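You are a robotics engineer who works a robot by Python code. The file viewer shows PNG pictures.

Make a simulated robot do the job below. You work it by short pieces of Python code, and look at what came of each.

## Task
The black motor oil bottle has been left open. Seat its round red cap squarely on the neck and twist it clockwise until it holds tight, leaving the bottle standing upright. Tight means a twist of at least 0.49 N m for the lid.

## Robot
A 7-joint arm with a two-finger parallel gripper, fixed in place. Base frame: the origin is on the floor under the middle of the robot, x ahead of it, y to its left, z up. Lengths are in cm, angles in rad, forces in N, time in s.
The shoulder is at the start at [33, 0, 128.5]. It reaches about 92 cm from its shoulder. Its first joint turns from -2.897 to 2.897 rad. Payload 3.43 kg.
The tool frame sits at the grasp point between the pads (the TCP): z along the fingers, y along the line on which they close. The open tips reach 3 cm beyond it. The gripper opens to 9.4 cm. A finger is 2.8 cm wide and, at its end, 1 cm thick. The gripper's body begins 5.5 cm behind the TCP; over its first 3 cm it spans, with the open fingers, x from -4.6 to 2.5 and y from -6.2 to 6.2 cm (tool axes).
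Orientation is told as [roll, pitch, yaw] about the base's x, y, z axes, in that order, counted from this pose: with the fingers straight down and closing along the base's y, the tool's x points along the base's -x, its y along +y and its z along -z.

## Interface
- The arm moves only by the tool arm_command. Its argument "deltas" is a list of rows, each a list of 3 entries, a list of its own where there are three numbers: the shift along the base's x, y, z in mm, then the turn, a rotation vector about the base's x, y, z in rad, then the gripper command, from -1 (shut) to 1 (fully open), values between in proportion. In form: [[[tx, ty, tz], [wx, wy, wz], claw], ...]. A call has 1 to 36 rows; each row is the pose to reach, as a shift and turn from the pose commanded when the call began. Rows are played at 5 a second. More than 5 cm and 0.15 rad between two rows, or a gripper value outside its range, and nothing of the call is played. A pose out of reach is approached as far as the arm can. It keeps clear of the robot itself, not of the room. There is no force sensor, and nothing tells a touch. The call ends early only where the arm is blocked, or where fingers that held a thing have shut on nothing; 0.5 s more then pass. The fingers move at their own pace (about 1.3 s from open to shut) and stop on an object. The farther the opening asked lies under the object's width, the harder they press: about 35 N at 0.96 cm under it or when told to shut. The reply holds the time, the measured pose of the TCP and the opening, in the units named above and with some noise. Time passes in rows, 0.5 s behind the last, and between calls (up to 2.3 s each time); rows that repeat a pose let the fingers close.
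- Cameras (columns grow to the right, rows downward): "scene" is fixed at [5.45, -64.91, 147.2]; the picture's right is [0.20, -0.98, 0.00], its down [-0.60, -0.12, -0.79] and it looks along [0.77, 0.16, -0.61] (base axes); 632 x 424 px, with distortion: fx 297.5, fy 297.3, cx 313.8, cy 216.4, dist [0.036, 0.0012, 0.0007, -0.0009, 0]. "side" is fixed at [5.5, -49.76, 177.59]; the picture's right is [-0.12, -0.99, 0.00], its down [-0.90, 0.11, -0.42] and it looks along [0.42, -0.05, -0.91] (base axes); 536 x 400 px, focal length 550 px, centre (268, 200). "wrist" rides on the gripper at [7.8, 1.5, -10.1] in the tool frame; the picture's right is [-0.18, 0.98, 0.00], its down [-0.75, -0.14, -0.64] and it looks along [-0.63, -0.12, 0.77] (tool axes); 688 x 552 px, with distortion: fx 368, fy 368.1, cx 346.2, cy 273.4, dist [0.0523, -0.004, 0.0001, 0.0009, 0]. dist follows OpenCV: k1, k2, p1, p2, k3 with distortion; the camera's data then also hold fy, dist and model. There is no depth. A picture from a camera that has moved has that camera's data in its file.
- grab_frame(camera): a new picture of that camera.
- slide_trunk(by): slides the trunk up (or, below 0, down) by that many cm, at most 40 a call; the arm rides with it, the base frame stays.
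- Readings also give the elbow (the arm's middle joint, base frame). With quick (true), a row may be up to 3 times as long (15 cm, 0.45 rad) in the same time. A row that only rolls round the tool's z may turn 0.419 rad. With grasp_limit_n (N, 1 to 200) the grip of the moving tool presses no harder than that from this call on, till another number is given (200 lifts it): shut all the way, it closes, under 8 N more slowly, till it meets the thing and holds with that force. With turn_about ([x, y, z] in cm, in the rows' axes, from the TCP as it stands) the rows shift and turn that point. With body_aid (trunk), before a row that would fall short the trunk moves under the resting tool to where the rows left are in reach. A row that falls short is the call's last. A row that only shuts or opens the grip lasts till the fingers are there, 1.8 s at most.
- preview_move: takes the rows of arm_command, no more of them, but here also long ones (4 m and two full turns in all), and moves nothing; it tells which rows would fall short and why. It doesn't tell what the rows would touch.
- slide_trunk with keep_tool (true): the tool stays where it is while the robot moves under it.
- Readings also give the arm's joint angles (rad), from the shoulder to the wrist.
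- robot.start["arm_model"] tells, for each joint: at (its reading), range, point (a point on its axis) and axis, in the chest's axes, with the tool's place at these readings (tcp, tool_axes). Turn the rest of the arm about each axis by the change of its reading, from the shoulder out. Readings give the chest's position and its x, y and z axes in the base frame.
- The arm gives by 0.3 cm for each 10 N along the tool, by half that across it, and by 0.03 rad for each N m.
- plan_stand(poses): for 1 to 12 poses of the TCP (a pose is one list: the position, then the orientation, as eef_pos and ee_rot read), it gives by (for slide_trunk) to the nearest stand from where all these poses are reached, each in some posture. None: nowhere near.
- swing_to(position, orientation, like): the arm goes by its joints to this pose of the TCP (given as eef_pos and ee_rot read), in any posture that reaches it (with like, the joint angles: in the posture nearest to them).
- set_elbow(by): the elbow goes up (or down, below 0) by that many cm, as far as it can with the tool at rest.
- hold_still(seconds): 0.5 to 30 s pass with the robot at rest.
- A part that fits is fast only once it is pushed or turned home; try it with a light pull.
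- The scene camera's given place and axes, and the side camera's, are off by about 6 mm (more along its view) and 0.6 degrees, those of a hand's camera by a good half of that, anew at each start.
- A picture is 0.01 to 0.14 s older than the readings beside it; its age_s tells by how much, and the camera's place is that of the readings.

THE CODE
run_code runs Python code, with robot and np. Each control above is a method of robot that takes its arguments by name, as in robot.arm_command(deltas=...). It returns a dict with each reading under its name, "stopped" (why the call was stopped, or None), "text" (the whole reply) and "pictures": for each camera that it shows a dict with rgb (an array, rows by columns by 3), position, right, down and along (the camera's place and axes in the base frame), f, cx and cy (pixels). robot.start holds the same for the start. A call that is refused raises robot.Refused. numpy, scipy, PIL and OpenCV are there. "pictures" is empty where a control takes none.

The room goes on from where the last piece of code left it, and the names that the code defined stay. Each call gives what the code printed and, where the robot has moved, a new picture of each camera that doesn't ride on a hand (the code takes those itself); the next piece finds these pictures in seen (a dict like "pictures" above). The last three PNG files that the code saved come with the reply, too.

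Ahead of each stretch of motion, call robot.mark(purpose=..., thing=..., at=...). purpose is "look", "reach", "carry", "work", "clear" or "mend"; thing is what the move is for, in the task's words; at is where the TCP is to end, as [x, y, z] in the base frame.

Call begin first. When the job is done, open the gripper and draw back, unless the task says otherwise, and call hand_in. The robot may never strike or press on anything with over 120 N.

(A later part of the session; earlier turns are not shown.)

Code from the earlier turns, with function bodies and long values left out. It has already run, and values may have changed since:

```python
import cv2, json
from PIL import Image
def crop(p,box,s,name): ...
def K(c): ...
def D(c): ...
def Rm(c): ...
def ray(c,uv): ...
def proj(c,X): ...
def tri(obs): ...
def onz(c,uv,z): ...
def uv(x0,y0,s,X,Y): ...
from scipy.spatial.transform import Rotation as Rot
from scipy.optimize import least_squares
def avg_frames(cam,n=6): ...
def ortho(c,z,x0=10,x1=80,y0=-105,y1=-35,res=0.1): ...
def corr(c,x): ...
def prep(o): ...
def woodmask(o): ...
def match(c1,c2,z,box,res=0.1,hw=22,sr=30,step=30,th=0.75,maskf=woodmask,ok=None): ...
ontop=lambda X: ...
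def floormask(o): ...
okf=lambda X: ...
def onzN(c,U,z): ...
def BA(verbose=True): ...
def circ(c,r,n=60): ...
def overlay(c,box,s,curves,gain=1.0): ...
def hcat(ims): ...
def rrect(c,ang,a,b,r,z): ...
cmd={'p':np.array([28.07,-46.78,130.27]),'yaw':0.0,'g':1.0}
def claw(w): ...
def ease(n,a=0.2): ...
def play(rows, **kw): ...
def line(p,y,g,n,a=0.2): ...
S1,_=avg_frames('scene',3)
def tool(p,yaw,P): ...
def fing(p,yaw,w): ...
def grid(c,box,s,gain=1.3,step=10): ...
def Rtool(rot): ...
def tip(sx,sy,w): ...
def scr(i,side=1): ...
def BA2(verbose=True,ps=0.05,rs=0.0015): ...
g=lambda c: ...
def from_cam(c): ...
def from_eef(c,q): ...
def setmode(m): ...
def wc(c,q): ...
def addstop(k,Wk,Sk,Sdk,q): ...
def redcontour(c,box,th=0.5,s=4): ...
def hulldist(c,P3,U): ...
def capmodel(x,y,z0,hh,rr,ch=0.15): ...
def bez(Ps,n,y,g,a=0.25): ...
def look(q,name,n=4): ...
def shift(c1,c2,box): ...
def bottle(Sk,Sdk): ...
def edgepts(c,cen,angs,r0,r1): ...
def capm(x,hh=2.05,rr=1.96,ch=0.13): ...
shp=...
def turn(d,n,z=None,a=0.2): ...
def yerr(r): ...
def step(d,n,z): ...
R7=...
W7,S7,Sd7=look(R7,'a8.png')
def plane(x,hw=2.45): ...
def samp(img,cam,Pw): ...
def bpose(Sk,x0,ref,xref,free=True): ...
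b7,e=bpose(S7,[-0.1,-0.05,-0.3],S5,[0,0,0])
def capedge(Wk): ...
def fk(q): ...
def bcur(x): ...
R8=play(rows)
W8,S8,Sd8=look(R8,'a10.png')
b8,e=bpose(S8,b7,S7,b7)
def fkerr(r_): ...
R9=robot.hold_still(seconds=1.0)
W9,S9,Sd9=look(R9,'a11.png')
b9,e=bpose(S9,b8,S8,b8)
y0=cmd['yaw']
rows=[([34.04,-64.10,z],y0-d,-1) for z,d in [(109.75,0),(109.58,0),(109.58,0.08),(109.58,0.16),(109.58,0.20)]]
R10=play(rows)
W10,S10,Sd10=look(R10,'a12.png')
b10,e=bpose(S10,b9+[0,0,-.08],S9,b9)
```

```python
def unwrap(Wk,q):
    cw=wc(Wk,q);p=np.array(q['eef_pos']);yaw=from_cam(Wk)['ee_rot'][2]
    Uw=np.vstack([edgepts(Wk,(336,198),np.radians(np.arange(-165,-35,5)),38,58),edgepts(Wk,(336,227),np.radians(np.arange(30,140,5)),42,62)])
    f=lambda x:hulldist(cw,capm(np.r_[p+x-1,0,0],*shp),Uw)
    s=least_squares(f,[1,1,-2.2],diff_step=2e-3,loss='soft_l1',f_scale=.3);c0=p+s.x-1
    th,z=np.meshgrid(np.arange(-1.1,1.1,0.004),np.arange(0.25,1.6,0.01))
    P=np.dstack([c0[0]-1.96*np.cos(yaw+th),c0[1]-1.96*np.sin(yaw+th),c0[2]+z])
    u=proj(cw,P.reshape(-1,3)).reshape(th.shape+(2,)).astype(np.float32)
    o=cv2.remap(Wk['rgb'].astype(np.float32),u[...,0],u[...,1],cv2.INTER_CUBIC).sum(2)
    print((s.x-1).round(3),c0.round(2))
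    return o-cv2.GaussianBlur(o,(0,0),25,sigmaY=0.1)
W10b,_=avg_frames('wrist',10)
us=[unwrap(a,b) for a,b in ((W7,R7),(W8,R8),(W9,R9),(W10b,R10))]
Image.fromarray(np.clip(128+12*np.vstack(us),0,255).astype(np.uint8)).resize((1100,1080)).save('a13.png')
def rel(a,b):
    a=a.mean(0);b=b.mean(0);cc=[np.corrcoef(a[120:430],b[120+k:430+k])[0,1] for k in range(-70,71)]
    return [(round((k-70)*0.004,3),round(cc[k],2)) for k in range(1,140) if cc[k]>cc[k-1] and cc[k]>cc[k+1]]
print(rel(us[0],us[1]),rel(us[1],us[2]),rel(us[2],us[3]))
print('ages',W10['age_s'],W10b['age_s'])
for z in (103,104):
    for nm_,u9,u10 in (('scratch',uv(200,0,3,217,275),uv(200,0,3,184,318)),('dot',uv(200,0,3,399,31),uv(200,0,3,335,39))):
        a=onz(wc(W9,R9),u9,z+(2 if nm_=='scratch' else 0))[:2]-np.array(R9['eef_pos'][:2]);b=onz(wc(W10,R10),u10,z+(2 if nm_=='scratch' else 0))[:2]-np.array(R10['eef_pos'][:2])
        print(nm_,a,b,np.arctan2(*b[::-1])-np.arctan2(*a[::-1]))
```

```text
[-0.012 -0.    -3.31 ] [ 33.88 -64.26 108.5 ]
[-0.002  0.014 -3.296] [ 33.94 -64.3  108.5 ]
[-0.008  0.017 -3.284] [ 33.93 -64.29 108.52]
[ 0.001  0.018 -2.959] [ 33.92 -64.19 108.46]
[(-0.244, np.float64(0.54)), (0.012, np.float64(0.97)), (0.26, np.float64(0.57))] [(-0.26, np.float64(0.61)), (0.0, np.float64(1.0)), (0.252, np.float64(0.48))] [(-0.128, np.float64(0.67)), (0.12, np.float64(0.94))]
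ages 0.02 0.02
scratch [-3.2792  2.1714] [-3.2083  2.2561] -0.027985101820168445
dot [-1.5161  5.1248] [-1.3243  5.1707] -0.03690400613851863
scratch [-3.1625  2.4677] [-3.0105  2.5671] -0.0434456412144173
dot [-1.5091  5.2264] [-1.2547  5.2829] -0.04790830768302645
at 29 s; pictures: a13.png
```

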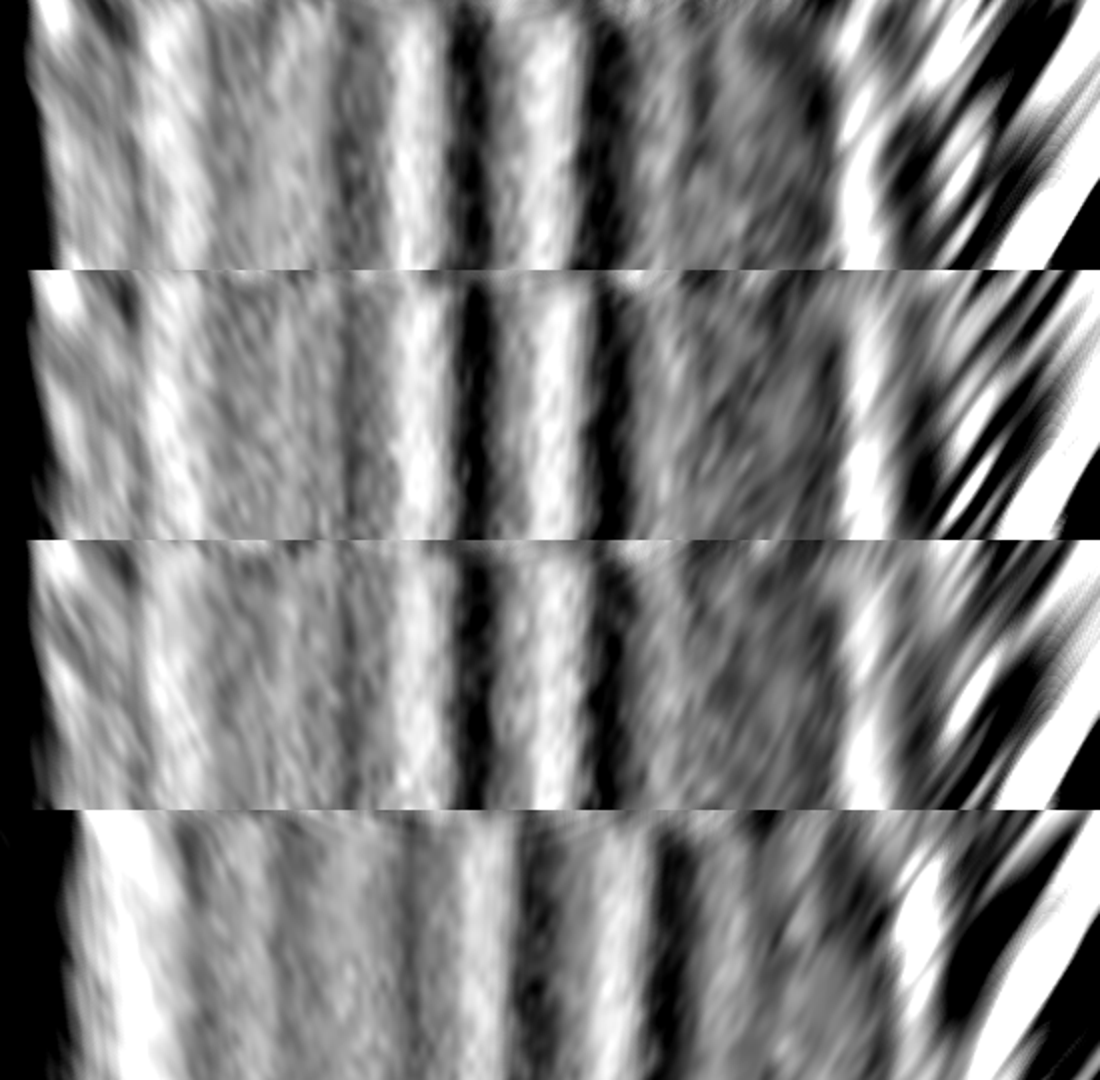

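```python
y0=cmd['yaw']
rows=[([34.04,-64.10,z],y0-d,-1) for z,d in [(109.62,0.05),(109.65,0.09)]]
R11=play(rows);fkerr(R11)
W11,S11,Sd11=look(R11,'a14.png',8)
b11,e=bpose(S11,b10+[0,0,-.03],S10,b10);print(b11,np.degrees(b11[2]),e)
us.append(unwrap(W11,R11));print(rel(us[3],us[4]))
```

```text
time_s: 30.1
eef_pos: [33.89, -64.26, 111.41]
ee_rot: [-0.004, -0.013, -1.419]
gripper_width: 3.82
joint angles: [1.012, 1.648, 1.581, 1.325, 1.501, 1.569, 2.225]
elbow: [49.28, -33.41, 131.33]
joints allow a turn about the tool's z of: [0.698, -5.236]
trunk travel left (down, up): [-48.0, 13.0]
chest position: [33.06, 0.04, 128.47]
chest axes: [[1.0, 0.0, 0.0003], [0.0, 1.0, -0.0006], [-0.0003, 0.0006, 1.0]]
stopped: None | cmd [ 34.04 -64.1  109.65] -1.44 | err [-0.15 -0.16  1.76] 0.021
fk err [-0.07 -0.25  1.84] [-0.0036 -0.0132] 0.0197
cam-derived {'eef_pos': array([ 34.0655, -64.3234, 111.6083]), 'ee_rot': array([-0.0057, -0.0139, -1.4209])} err [ 0.03 -0.22  1.96] 0.0191
[-0.0096  0.1898 -0.4613] -26.43085983994669 0.037879451047263354
[-0.003  0.026 -2.924] [ 33.89 -64.23 108.49]
[(-0.248, np.float64(0.49)), (0.004, np.float64(0.93)), (0.252, np.float64(0.67))]
at 30 s; pictures: scene, side, a14.png
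```

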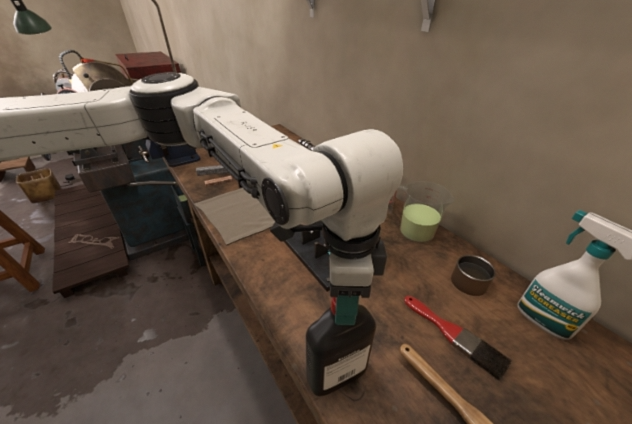

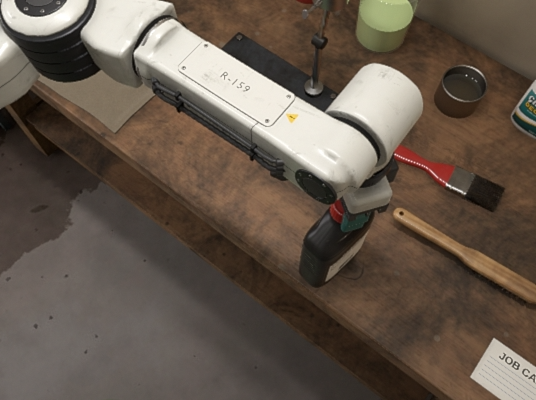

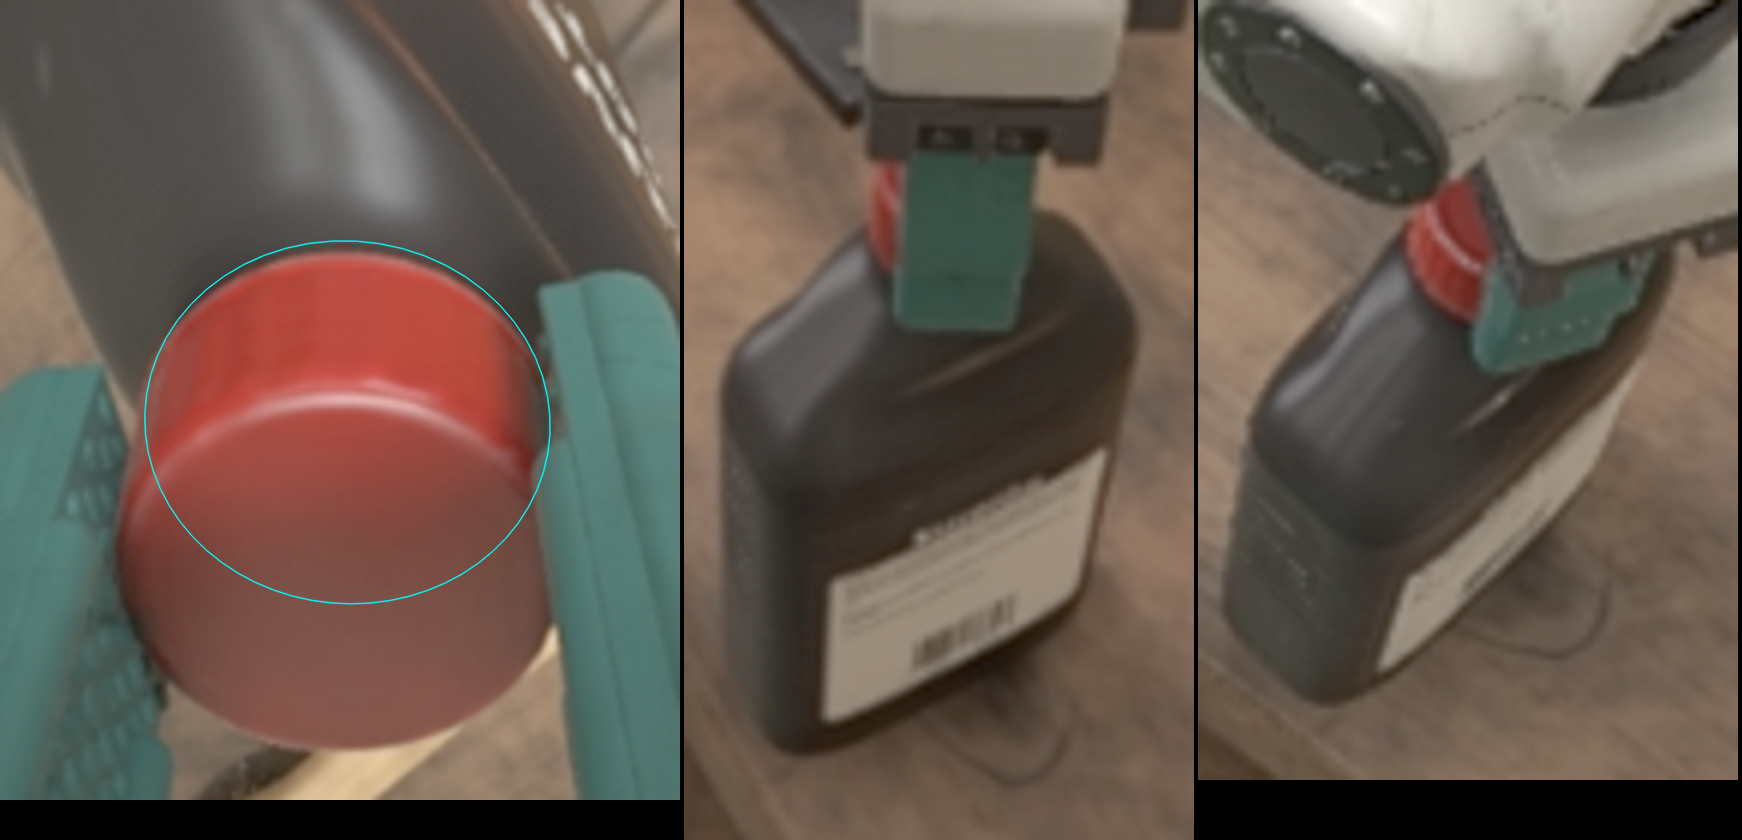

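```python
robot.mark(purpose='mend',thing='black motor oil bottle',at=[34.0,-64.1,111.9])
y0=cmd['yaw']
rows=[([34.0,-64.12,z],y0+d,-1) for z,d in [(110.5,0.015),(111.2,0.02),(111.52,0.02),(111.55,0.05),(111.55,0.15),(111.55,0.29),(111.55,0.43),(111.55,0.54),(111.55,0.59)]]
R12=play(rows);fkerr(R12)
W12,S12,Sd12=look(R12,'a15.png',8)
b12,e=bpose(S12,[0,0.1,0.1],S1,[0,0,0]);print(b12,np.degrees(b12[2]),e)
us.append(unwrap(W12,R12));print(rel(us[4],us[5]))
print('bottle in wrist',shift(W11,W12,(220,30,250,90)),shift(W11,W12,(325,10,390,90)))
Image.fromarray(hcat([overlay(c,(200,0,440,290),3,[],1.5) for c in (W11,W12)])).save('b15.png')
```

```text
time_s: 32.2
eef_pos: [34.12, -64.22, 111.45]
ee_rot: [-0.007, 0.0, -0.85]
gripper_width: 3.79
joint angles: [1.007, 1.644, 1.576, 1.33, 1.497, 1.576, 1.653]
elbow: [49.91, -33.38, 131.31]
joints allow a turn about the tool's z of: [1.222, -4.712]
trunk travel left (down, up): [-48.0, 13.0]
chest position: [33.02, -0.12, 128.66]
chest axes: [[1.0, 0.0, -0.0002], [0.0, 1.0, 0.0003], [0.0002, -0.0003, 1.0]]
stopped: None | cmd [ 34.   -64.12 111.55] -0.85 | err [ 0.12 -0.1  -0.1 ] 0.0
fk err [ 0.01 -0.12 -0.02] [-0.0072  0.0011] 0.0013
cam-derived {'eef_pos': array([ 34.2314, -64.1628, 111.5843]), 'ee_rot': array([-0.0064, -0.0019, -0.8491])} err [ 0.23 -0.04  0.03] 0.0009
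[-0.1918  0.0142  0.1228] 7.033600377046303 0.14038006982360343
[-0.007 -0.006 -3.017] [ 34.11 -64.23 108.43]
[(-0.248, np.float64(0.84)), (0.004, np.float64(0.49)), (0.184, np.float64(-0.05))]
bottle in wrist (np.float64(2.4), np.float64(0.0), 0.973) (np.float64(1.0), np.float64(1.2), 0.984)
at 32 s; pictures: scene, side, a15.png, b15.png
```

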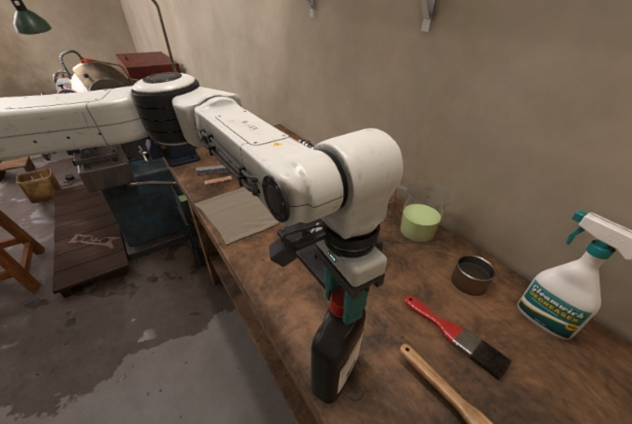

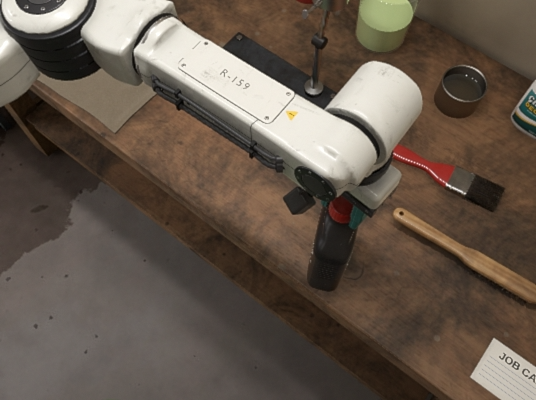

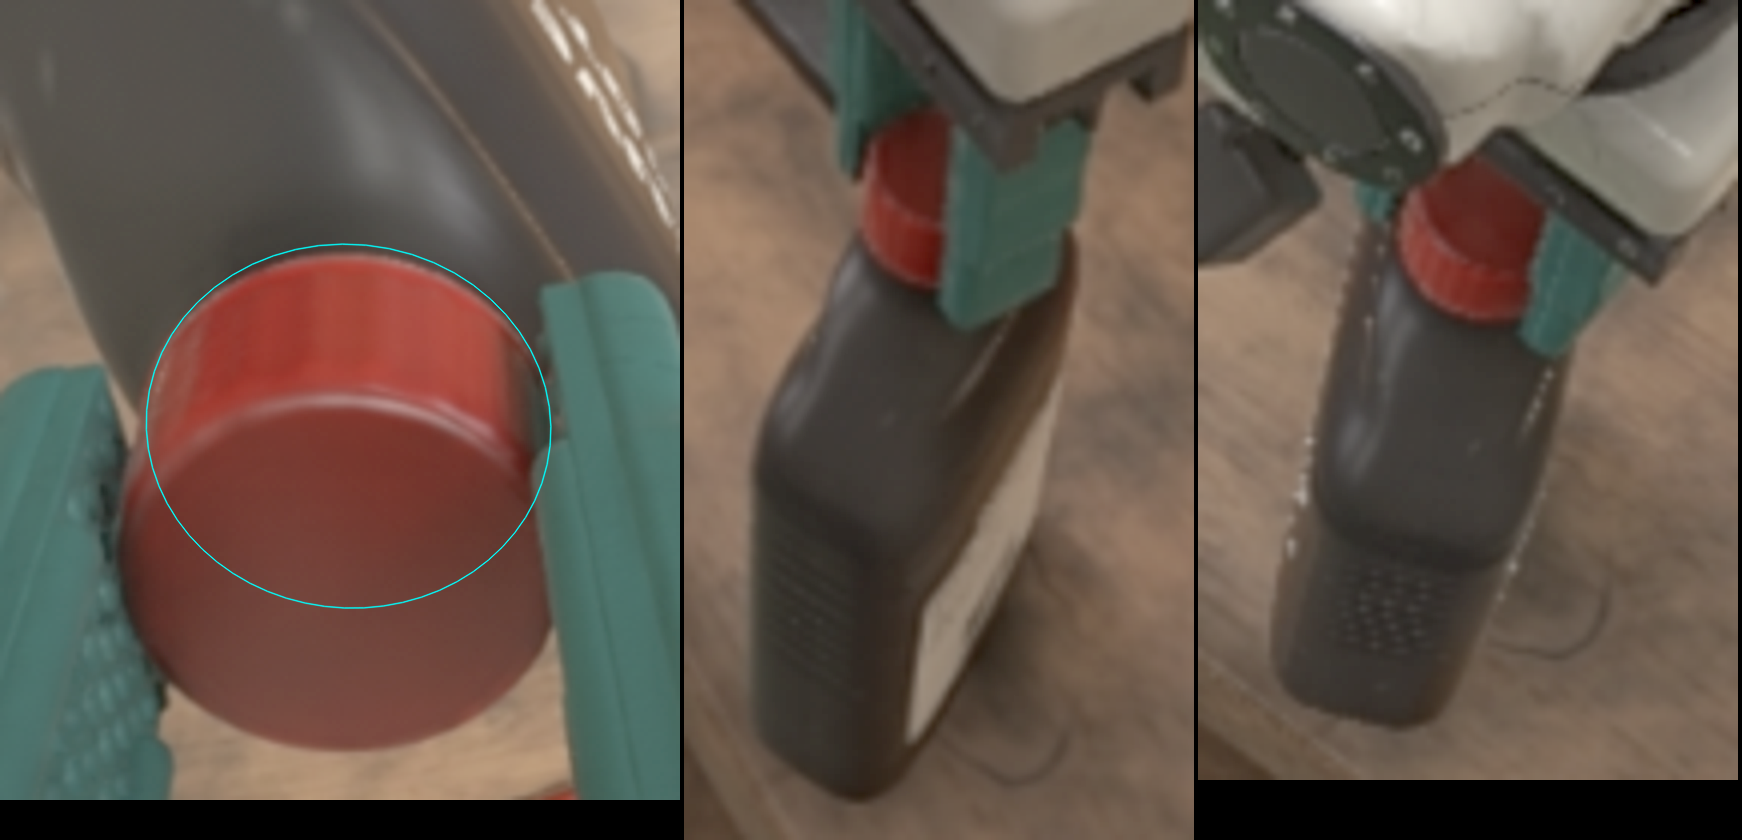

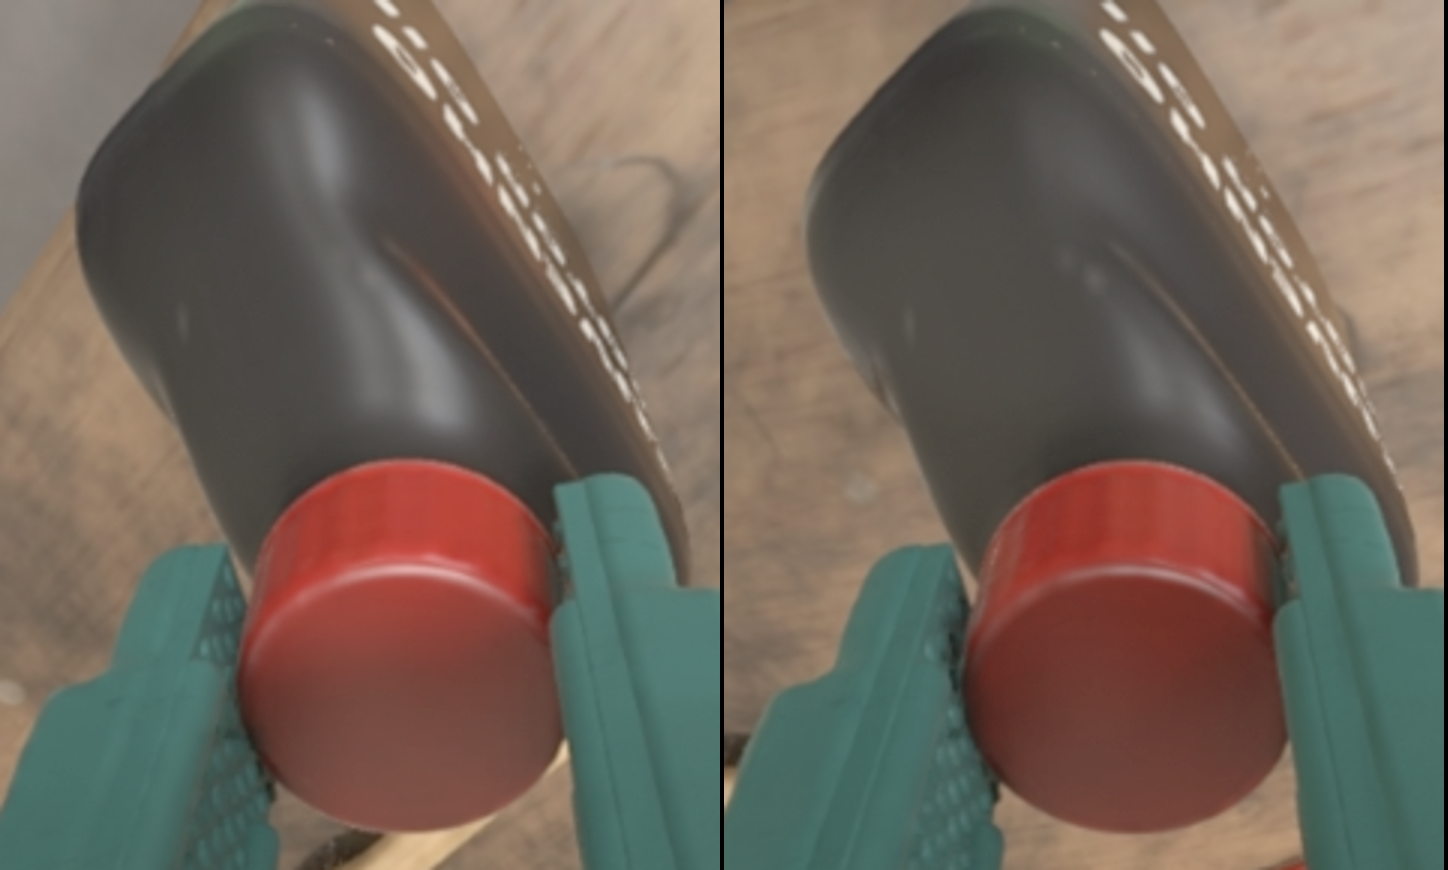

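```python
robot.mark(purpose='mend',thing='round red cap',at=[34.0,-64.12,112.0])
y0=cmd['yaw']
R13=play([(cmd['p'],y0,claw(4.9)),([34.0,-64.12,112.0],y0,claw(4.9))]);fkerr(R13)
W13,S13,Sd13=look(R13,'a16.png',8)
b13,e=bpose(S13,b12,S1,[0,0,0]);print(b13,np.degrees(b13[2]),e)
us.append(unwrap(W13,R13))
```

```text
time_s: 33.7
eef_pos: [34.06, -64.07, 112.08]
ee_rot: [0.001, -0.005, -0.851]
gripper_width: 4.92
joint angles: [1.011, 1.655, 1.574, 1.326, 1.492, 1.588, 1.653]
elbow: [49.23, -33.31, 131.8]
joints allow a turn about the tool's z of: [1.222, -4.712]
trunk travel left (down, up): [-48.0, 13.0]
chest position: [33.01, -0.1, 128.67]
chest axes: [[1.0, 0.0, -0.0001], [0.0, 1.0, 0.0001], [0.0001, -0.0001, 1.0]]
stopped: None | cmd [ 34.   -64.12 112.  ] -0.85 | err [0.06 0.05 0.08] -0.001
fk err [ 0.02 -0.1   0.2 ] [ 0.0002 -0.0036] 0.0011
cam-derived {'eef_pos': array([ 34.1557, -64.1152, 112.286 ]), 'ee_rot': array([ 0.0006, -0.006 , -0.8485])} err [0.16 0.   0.29] 0.0015
[-0.1403  0.0872  0.1255] 7.1933740371102095 0.1436193726542712
[-0.159  0.497 -2.685] [ 33.9  -63.57 109.4 ]
at 34 s; pictures: scene, side, a16.png
```

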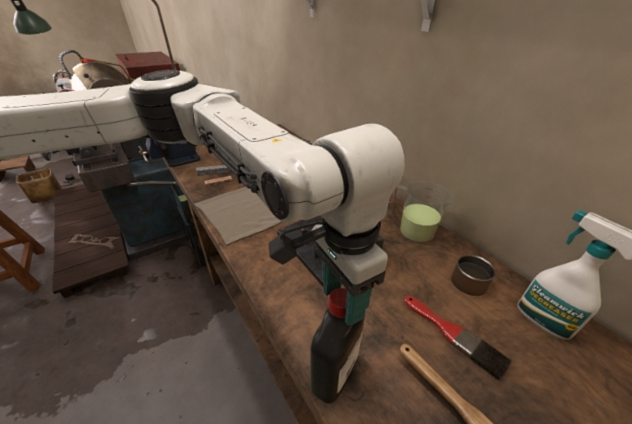

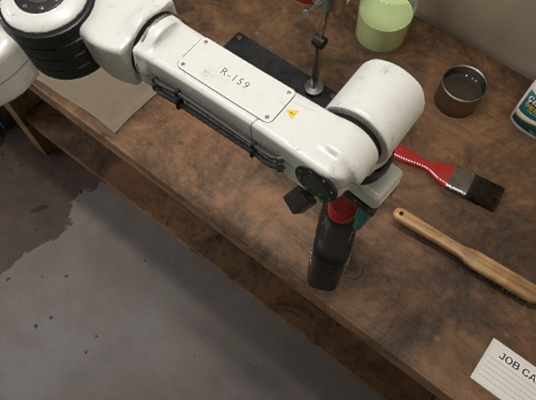

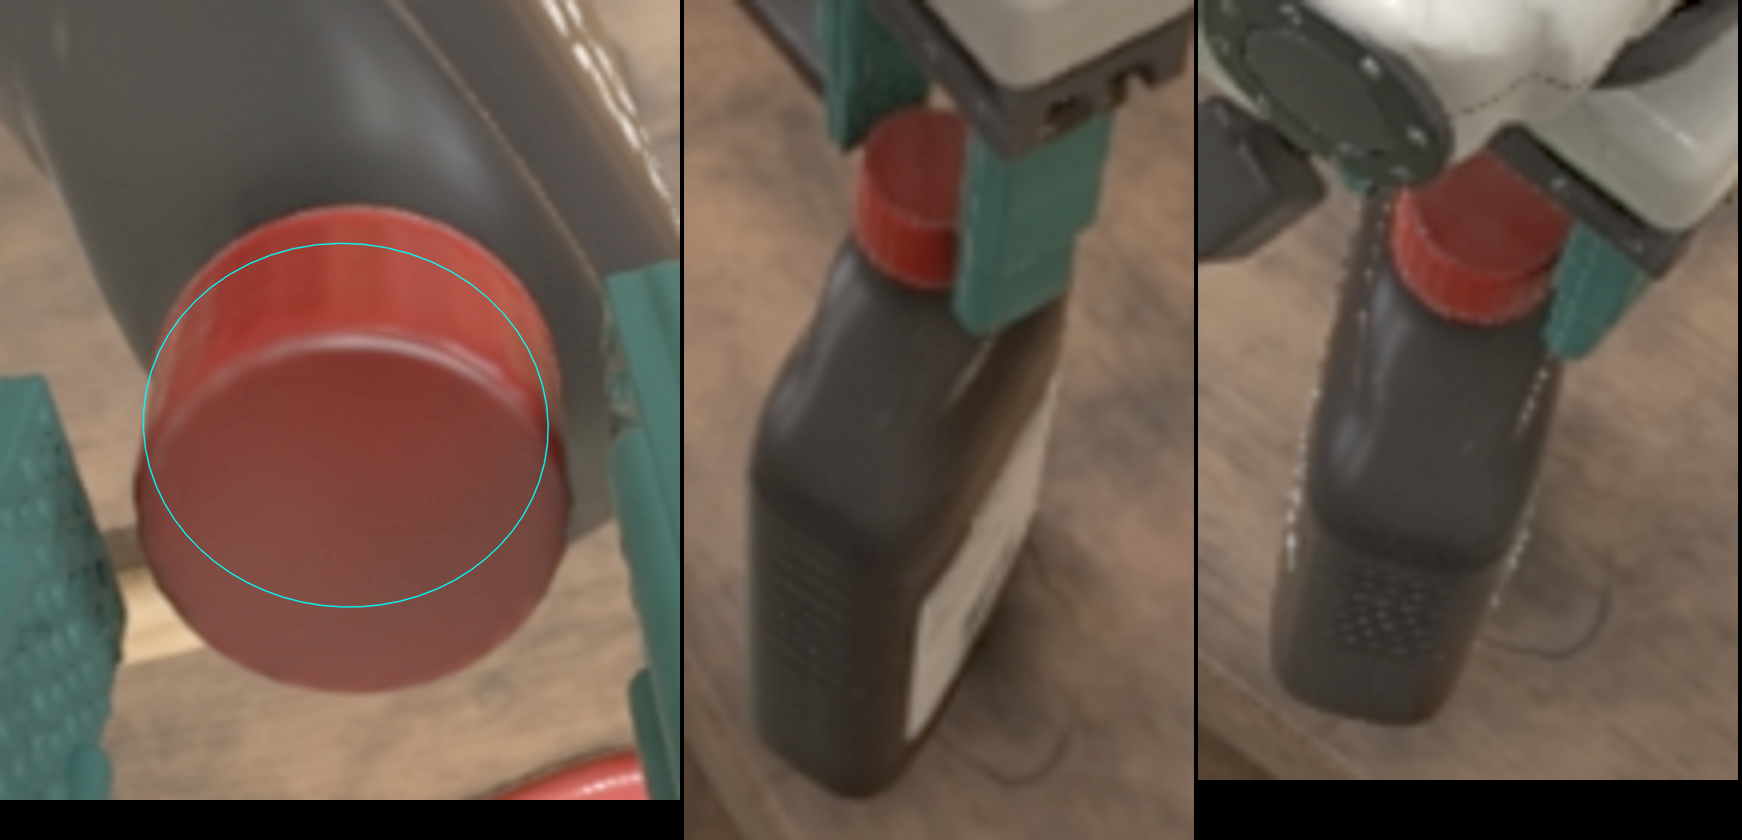

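```python
def capfit(Wk,q,cb=(336,198),ct=(336,227)):
    cw=wc(Wk,q);p=np.array(q['eef_pos'])
    Uw=np.vstack([edgepts(Wk,cb,np.radians(np.arange(-165,-35,5)),38,62),edgepts(Wk,ct,np.radians(np.arange(30,140,5)),38,62)])
    f=lambda x:hulldist(cw,capm(np.r_[p+x-1,0,0],*shp),Uw)
    s=least_squares(f,[1,1,-2.4],diff_step=2e-3,loss='soft_l1',f_scale=.3);return s.x-1,np.std(s.fun)
def unwrap2(Wk,q,d):
    cw=wc(Wk,q);c0=np.array(q['eef_pos'])+d;yaw=from_cam(Wk)['ee_rot'][2]
    th,z=np.meshgrid(np.arange(-1.1,1.1,0.004),np.arange(0.25,1.6,0.01))
    P=np.dstack([c0[0]-1.96*np.cos(yaw+th),c0[1]-1.96*np.sin(yaw+th),c0[2]+z])
    u=proj(cw,P.reshape(-1,3)).reshape(th.shape+(2,)).astype(np.float32)
    o=cv2.remap(Wk['rgb'].astype(np.float32),u[...,0],u[...,1],cv2.INTER_CUBIC).sum(2)
    return o-cv2.GaussianBlur(o,(0,0),25,sigmaY=0.1)
d13,e=capfit(W13,R13,(338,188),(338,215));print(d13,e)
assert e<0.6 and np.linalg.norm(d13[:2])<0.35 and -3.9<d13[2]<-3.4
xy=cmd['p'][:2]+d13[:2];y0=cmd['yaw']
robot.mark(purpose='work',thing='round red cap',at=[float(xy[0]),float(xy[1]),111.9])
rows=[([*xy,112.0],y0,claw(4.9)),([*xy,112.0],y0,-1)]+[([*xy,z],y0-d,-1) for z,d in [(111.3,0),(110.7,0),(110.3,0),(110.2,0),(110.2,0.07),(110.2,0.14),(110.2,0.18)]]
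R14=play(rows);fkerr(R14)
W14,S14,Sd14=look(R14,'a17.png',8)
b14,e=bpose(S14,[-0.1,0.1,0],S1,[0,0,0]);print(b14,np.degrees(b14[2]),e)
d14,e=capfit(W14,R14,(336,192),(336,220));print(d14,e)
print(rel(unwrap2(W13,R13,d13),unwrap2(W14,R14,d14)))
Image.fromarray(hcat([overlay(c,(200,0,440,290),3,[],1.5) for c in (W13,W14)])).save('b17.png')
```

```text
[-0.0133  0.1983 -3.6168] 0.4392173095996182
time_s: 36.2
eef_pos: [33.99, -64.14, 112.06]
ee_rot: [-0.007, -0.009, -1.013]
gripper_width: 3.81
joint angles: [1.009, 1.649, 1.571, 1.328, 1.499, 1.583, 1.815]
elbow: [49.62, -33.09, 131.68]
joints allow a turn about the tool's z of: [1.047, -4.887]
trunk travel left (down, up): [-48.0, 13.0]
chest position: [32.93, 0.01, 128.7]
chest axes: [[1.0, -0.0002, 0.0002], [0.0002, 1.0, -0.0006], [-0.0002, 0.0006, 1.0]]
stopped: None | cmd [ 33.99 -63.92 110.2 ] -1.03 | err [ 0.   -0.22  1.86] 0.017
fk err [-0.07 -0.28  1.88] [-0.0053 -0.0063] 0.0188
cam-derived {'eef_pos': array([ 34.0747, -64.2156, 111.9792]), 'ee_rot': array([-0.0077, -0.0073, -1.0095])} err [ 0.09 -0.29  1.78] 0.0205
[-0.2288 -0.0383 -0.0224] -1.2810465978840064 0.07079587854947197
[-0.027   0.0217 -3.5329] 2.388526112445244
[(-0.252, np.float64(0.4)), (0.004, np.float64(0.95)), (0.252, np.float64(0.69))]
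at 36 s; pictures: scene, side, a17.png, b17.png
```

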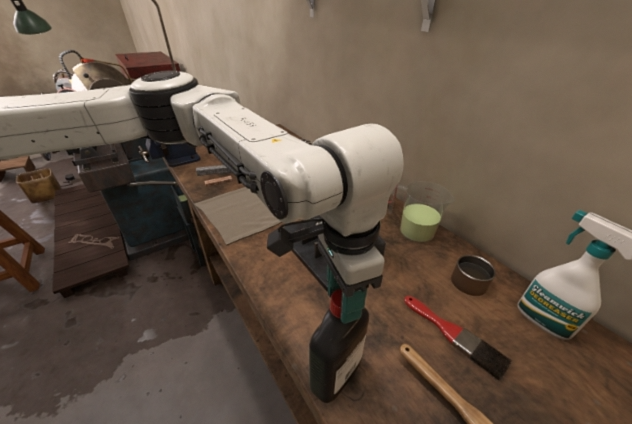

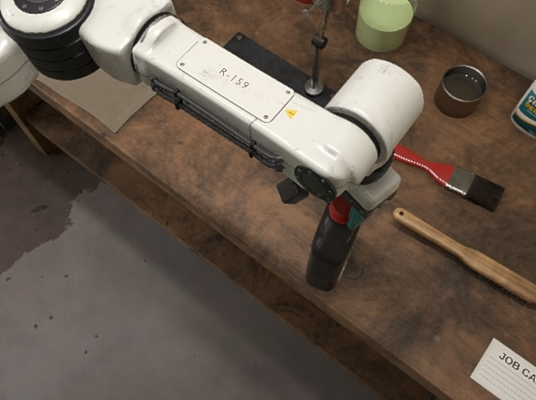

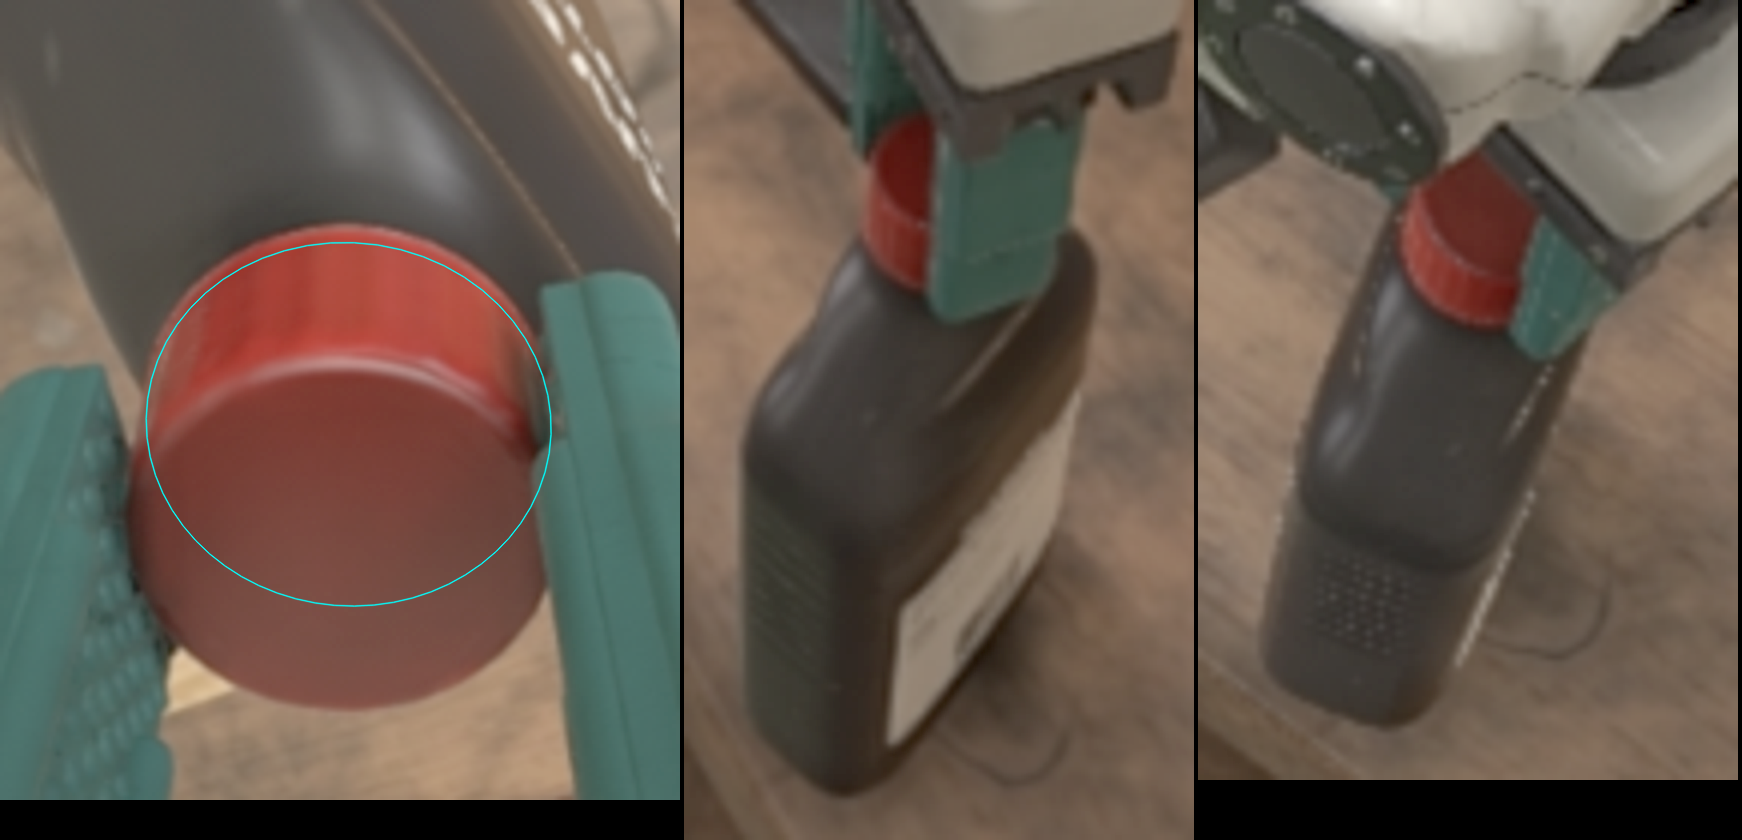

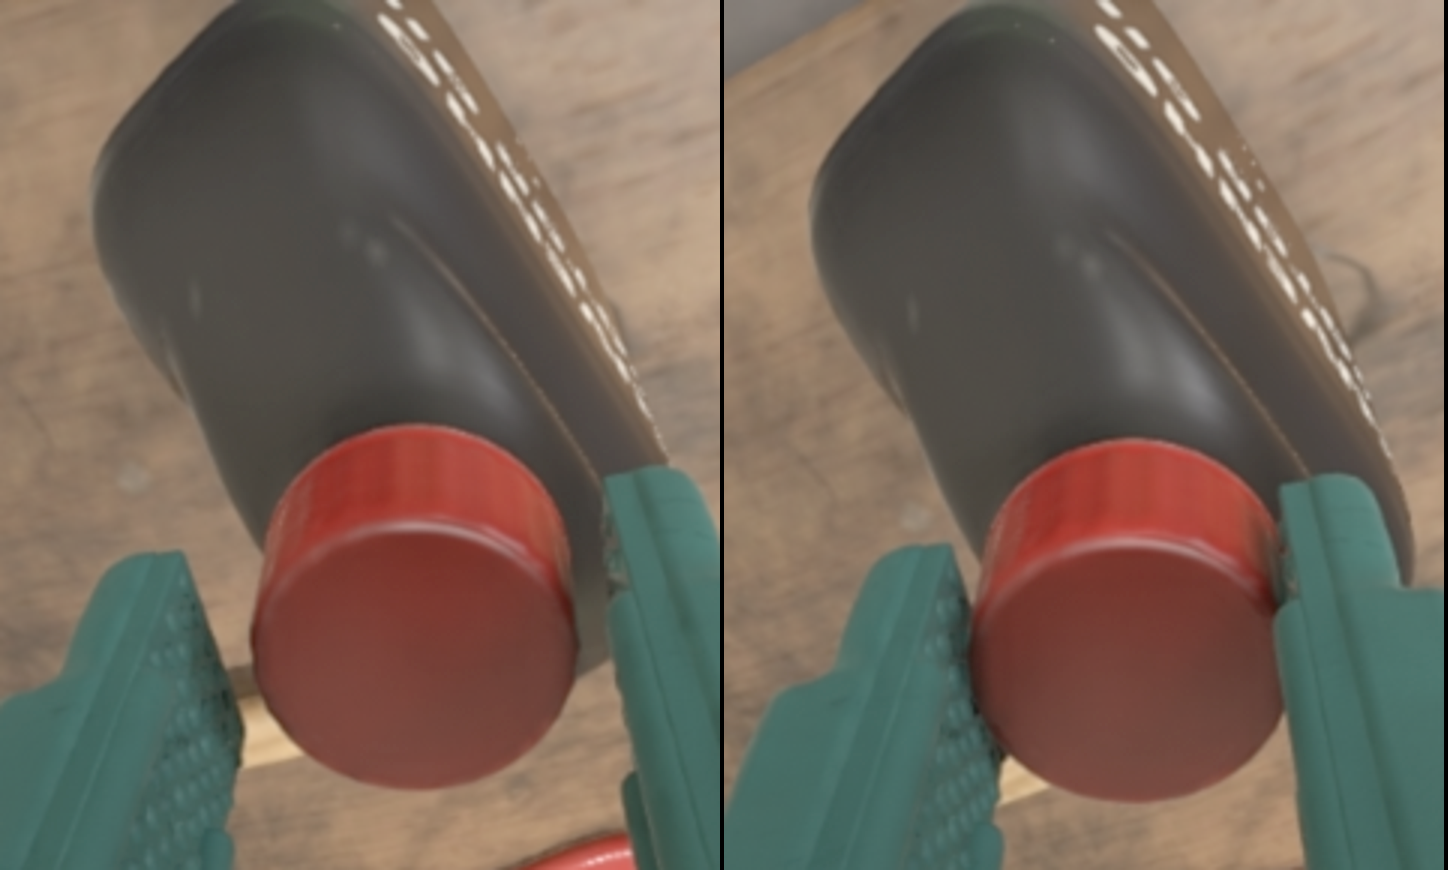

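```python
robot.mark(purpose='clear',thing='round red cap',at=[34.0,-60.0,126.0])
y0=cmd['yaw']
rows=[([33.97,-63.95,111.0],y0,-1),([33.95,-64.0,111.6],y0,-1),([33.95,-64.03,111.9],y0,-1),([33.95,-64.03,111.9],y0,claw(6.0))]
rows+=[([x,y,z],y0,g) for x,y,z,g in [(33.95,-64.03,112.7,claw(6.8)),(33.95,-64.0,114.7,claw(8)),(33.96,-63.7,117.7,1),(33.98,-62.8,121.0,1),(34,-61.5,123.8,1),(34,-60.4,125.5,1),(34,-60,126,1)]]
R15=play(rows)
W15,_=avg_frames('wrist');S15,_=avg_frames('scene');Sd15,_=avg_frames('side')
b15,e=bpose(S15,[-0.1,0,0],S1,[0,0,0]);print(b15,np.degrees(b15[2]),e)
Image.fromarray(hcat([overlay(S1,(295,270,385,410),6,[],1.5),overlay(S15,(295,270,385,410),6,[],1.5),overlay(W15,(180,0,460,280),3,[],1.5)])).save('a18.png')
```

```text
time_s: 39.3
eef_pos: [34.0, -59.89, 125.96]
ee_rot: [-0.001, -0.001, -1.032]
gripper_width: 9.41
joint angles: [0.937, 1.852, 1.419, 1.419, 1.311, 1.758, 1.77]
elbow: [50.86, -30.88, 139.39]
joints allow a turn about the tool's z of: [1.222, -3.142]
trunk travel left (down, up): [-48.0, 13.0]
chest position: [33.05, -0.18, 128.55]
chest axes: [[1.0, 0.0, -0.0001], [0.0, 1.0, 0.0001], [0.0001, -0.0001, 1.0]]
stopped: None | cmd [ 34. -60. 126.] -1.03 | err [ 0.    0.11 -0.04] -0.002
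[-0.2661 -0.0301 -0.0435] -2.4900504289001506 0.055912312988550525
at 39 s; pictures: scene, side, a18.png
```

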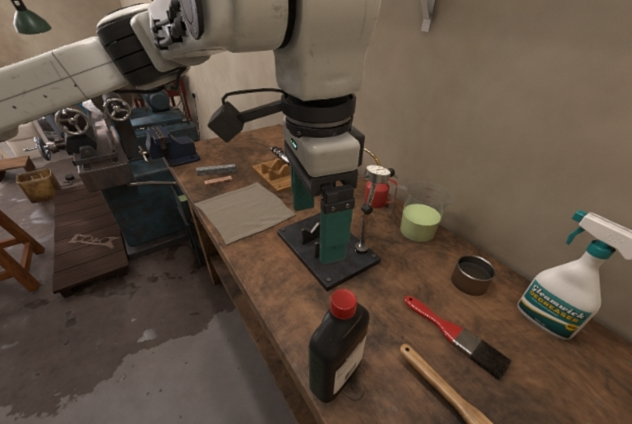

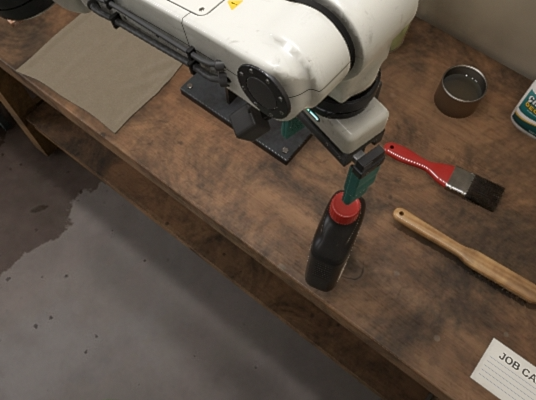

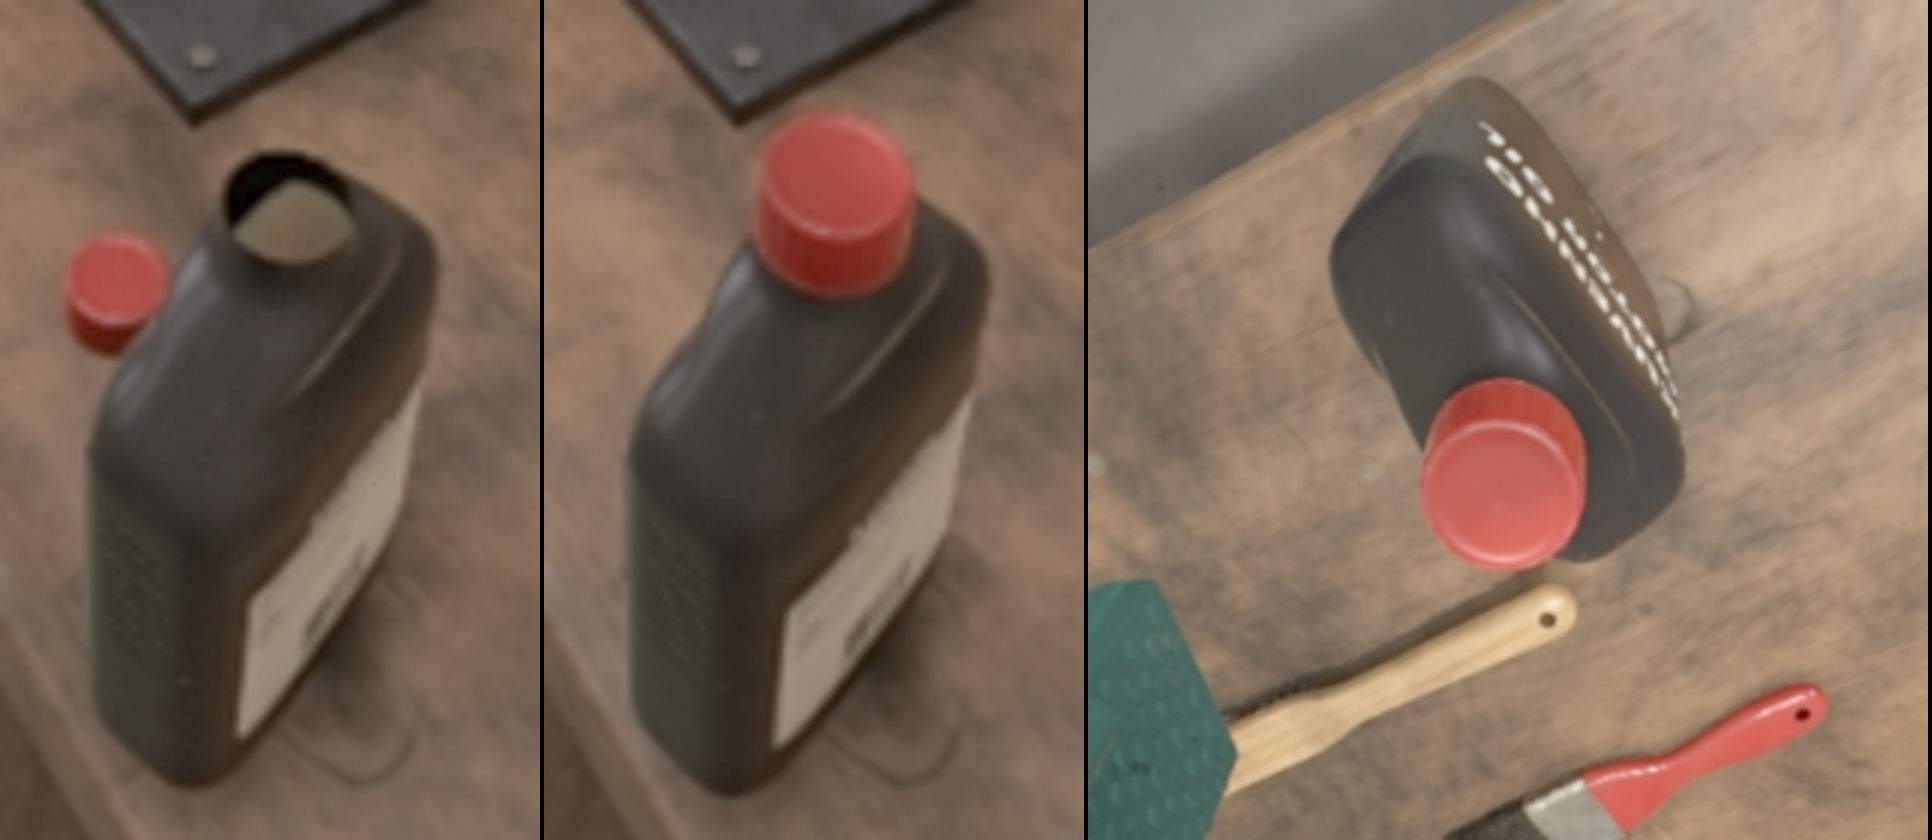

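Request:
hand_in()

```text
Handed in.
```

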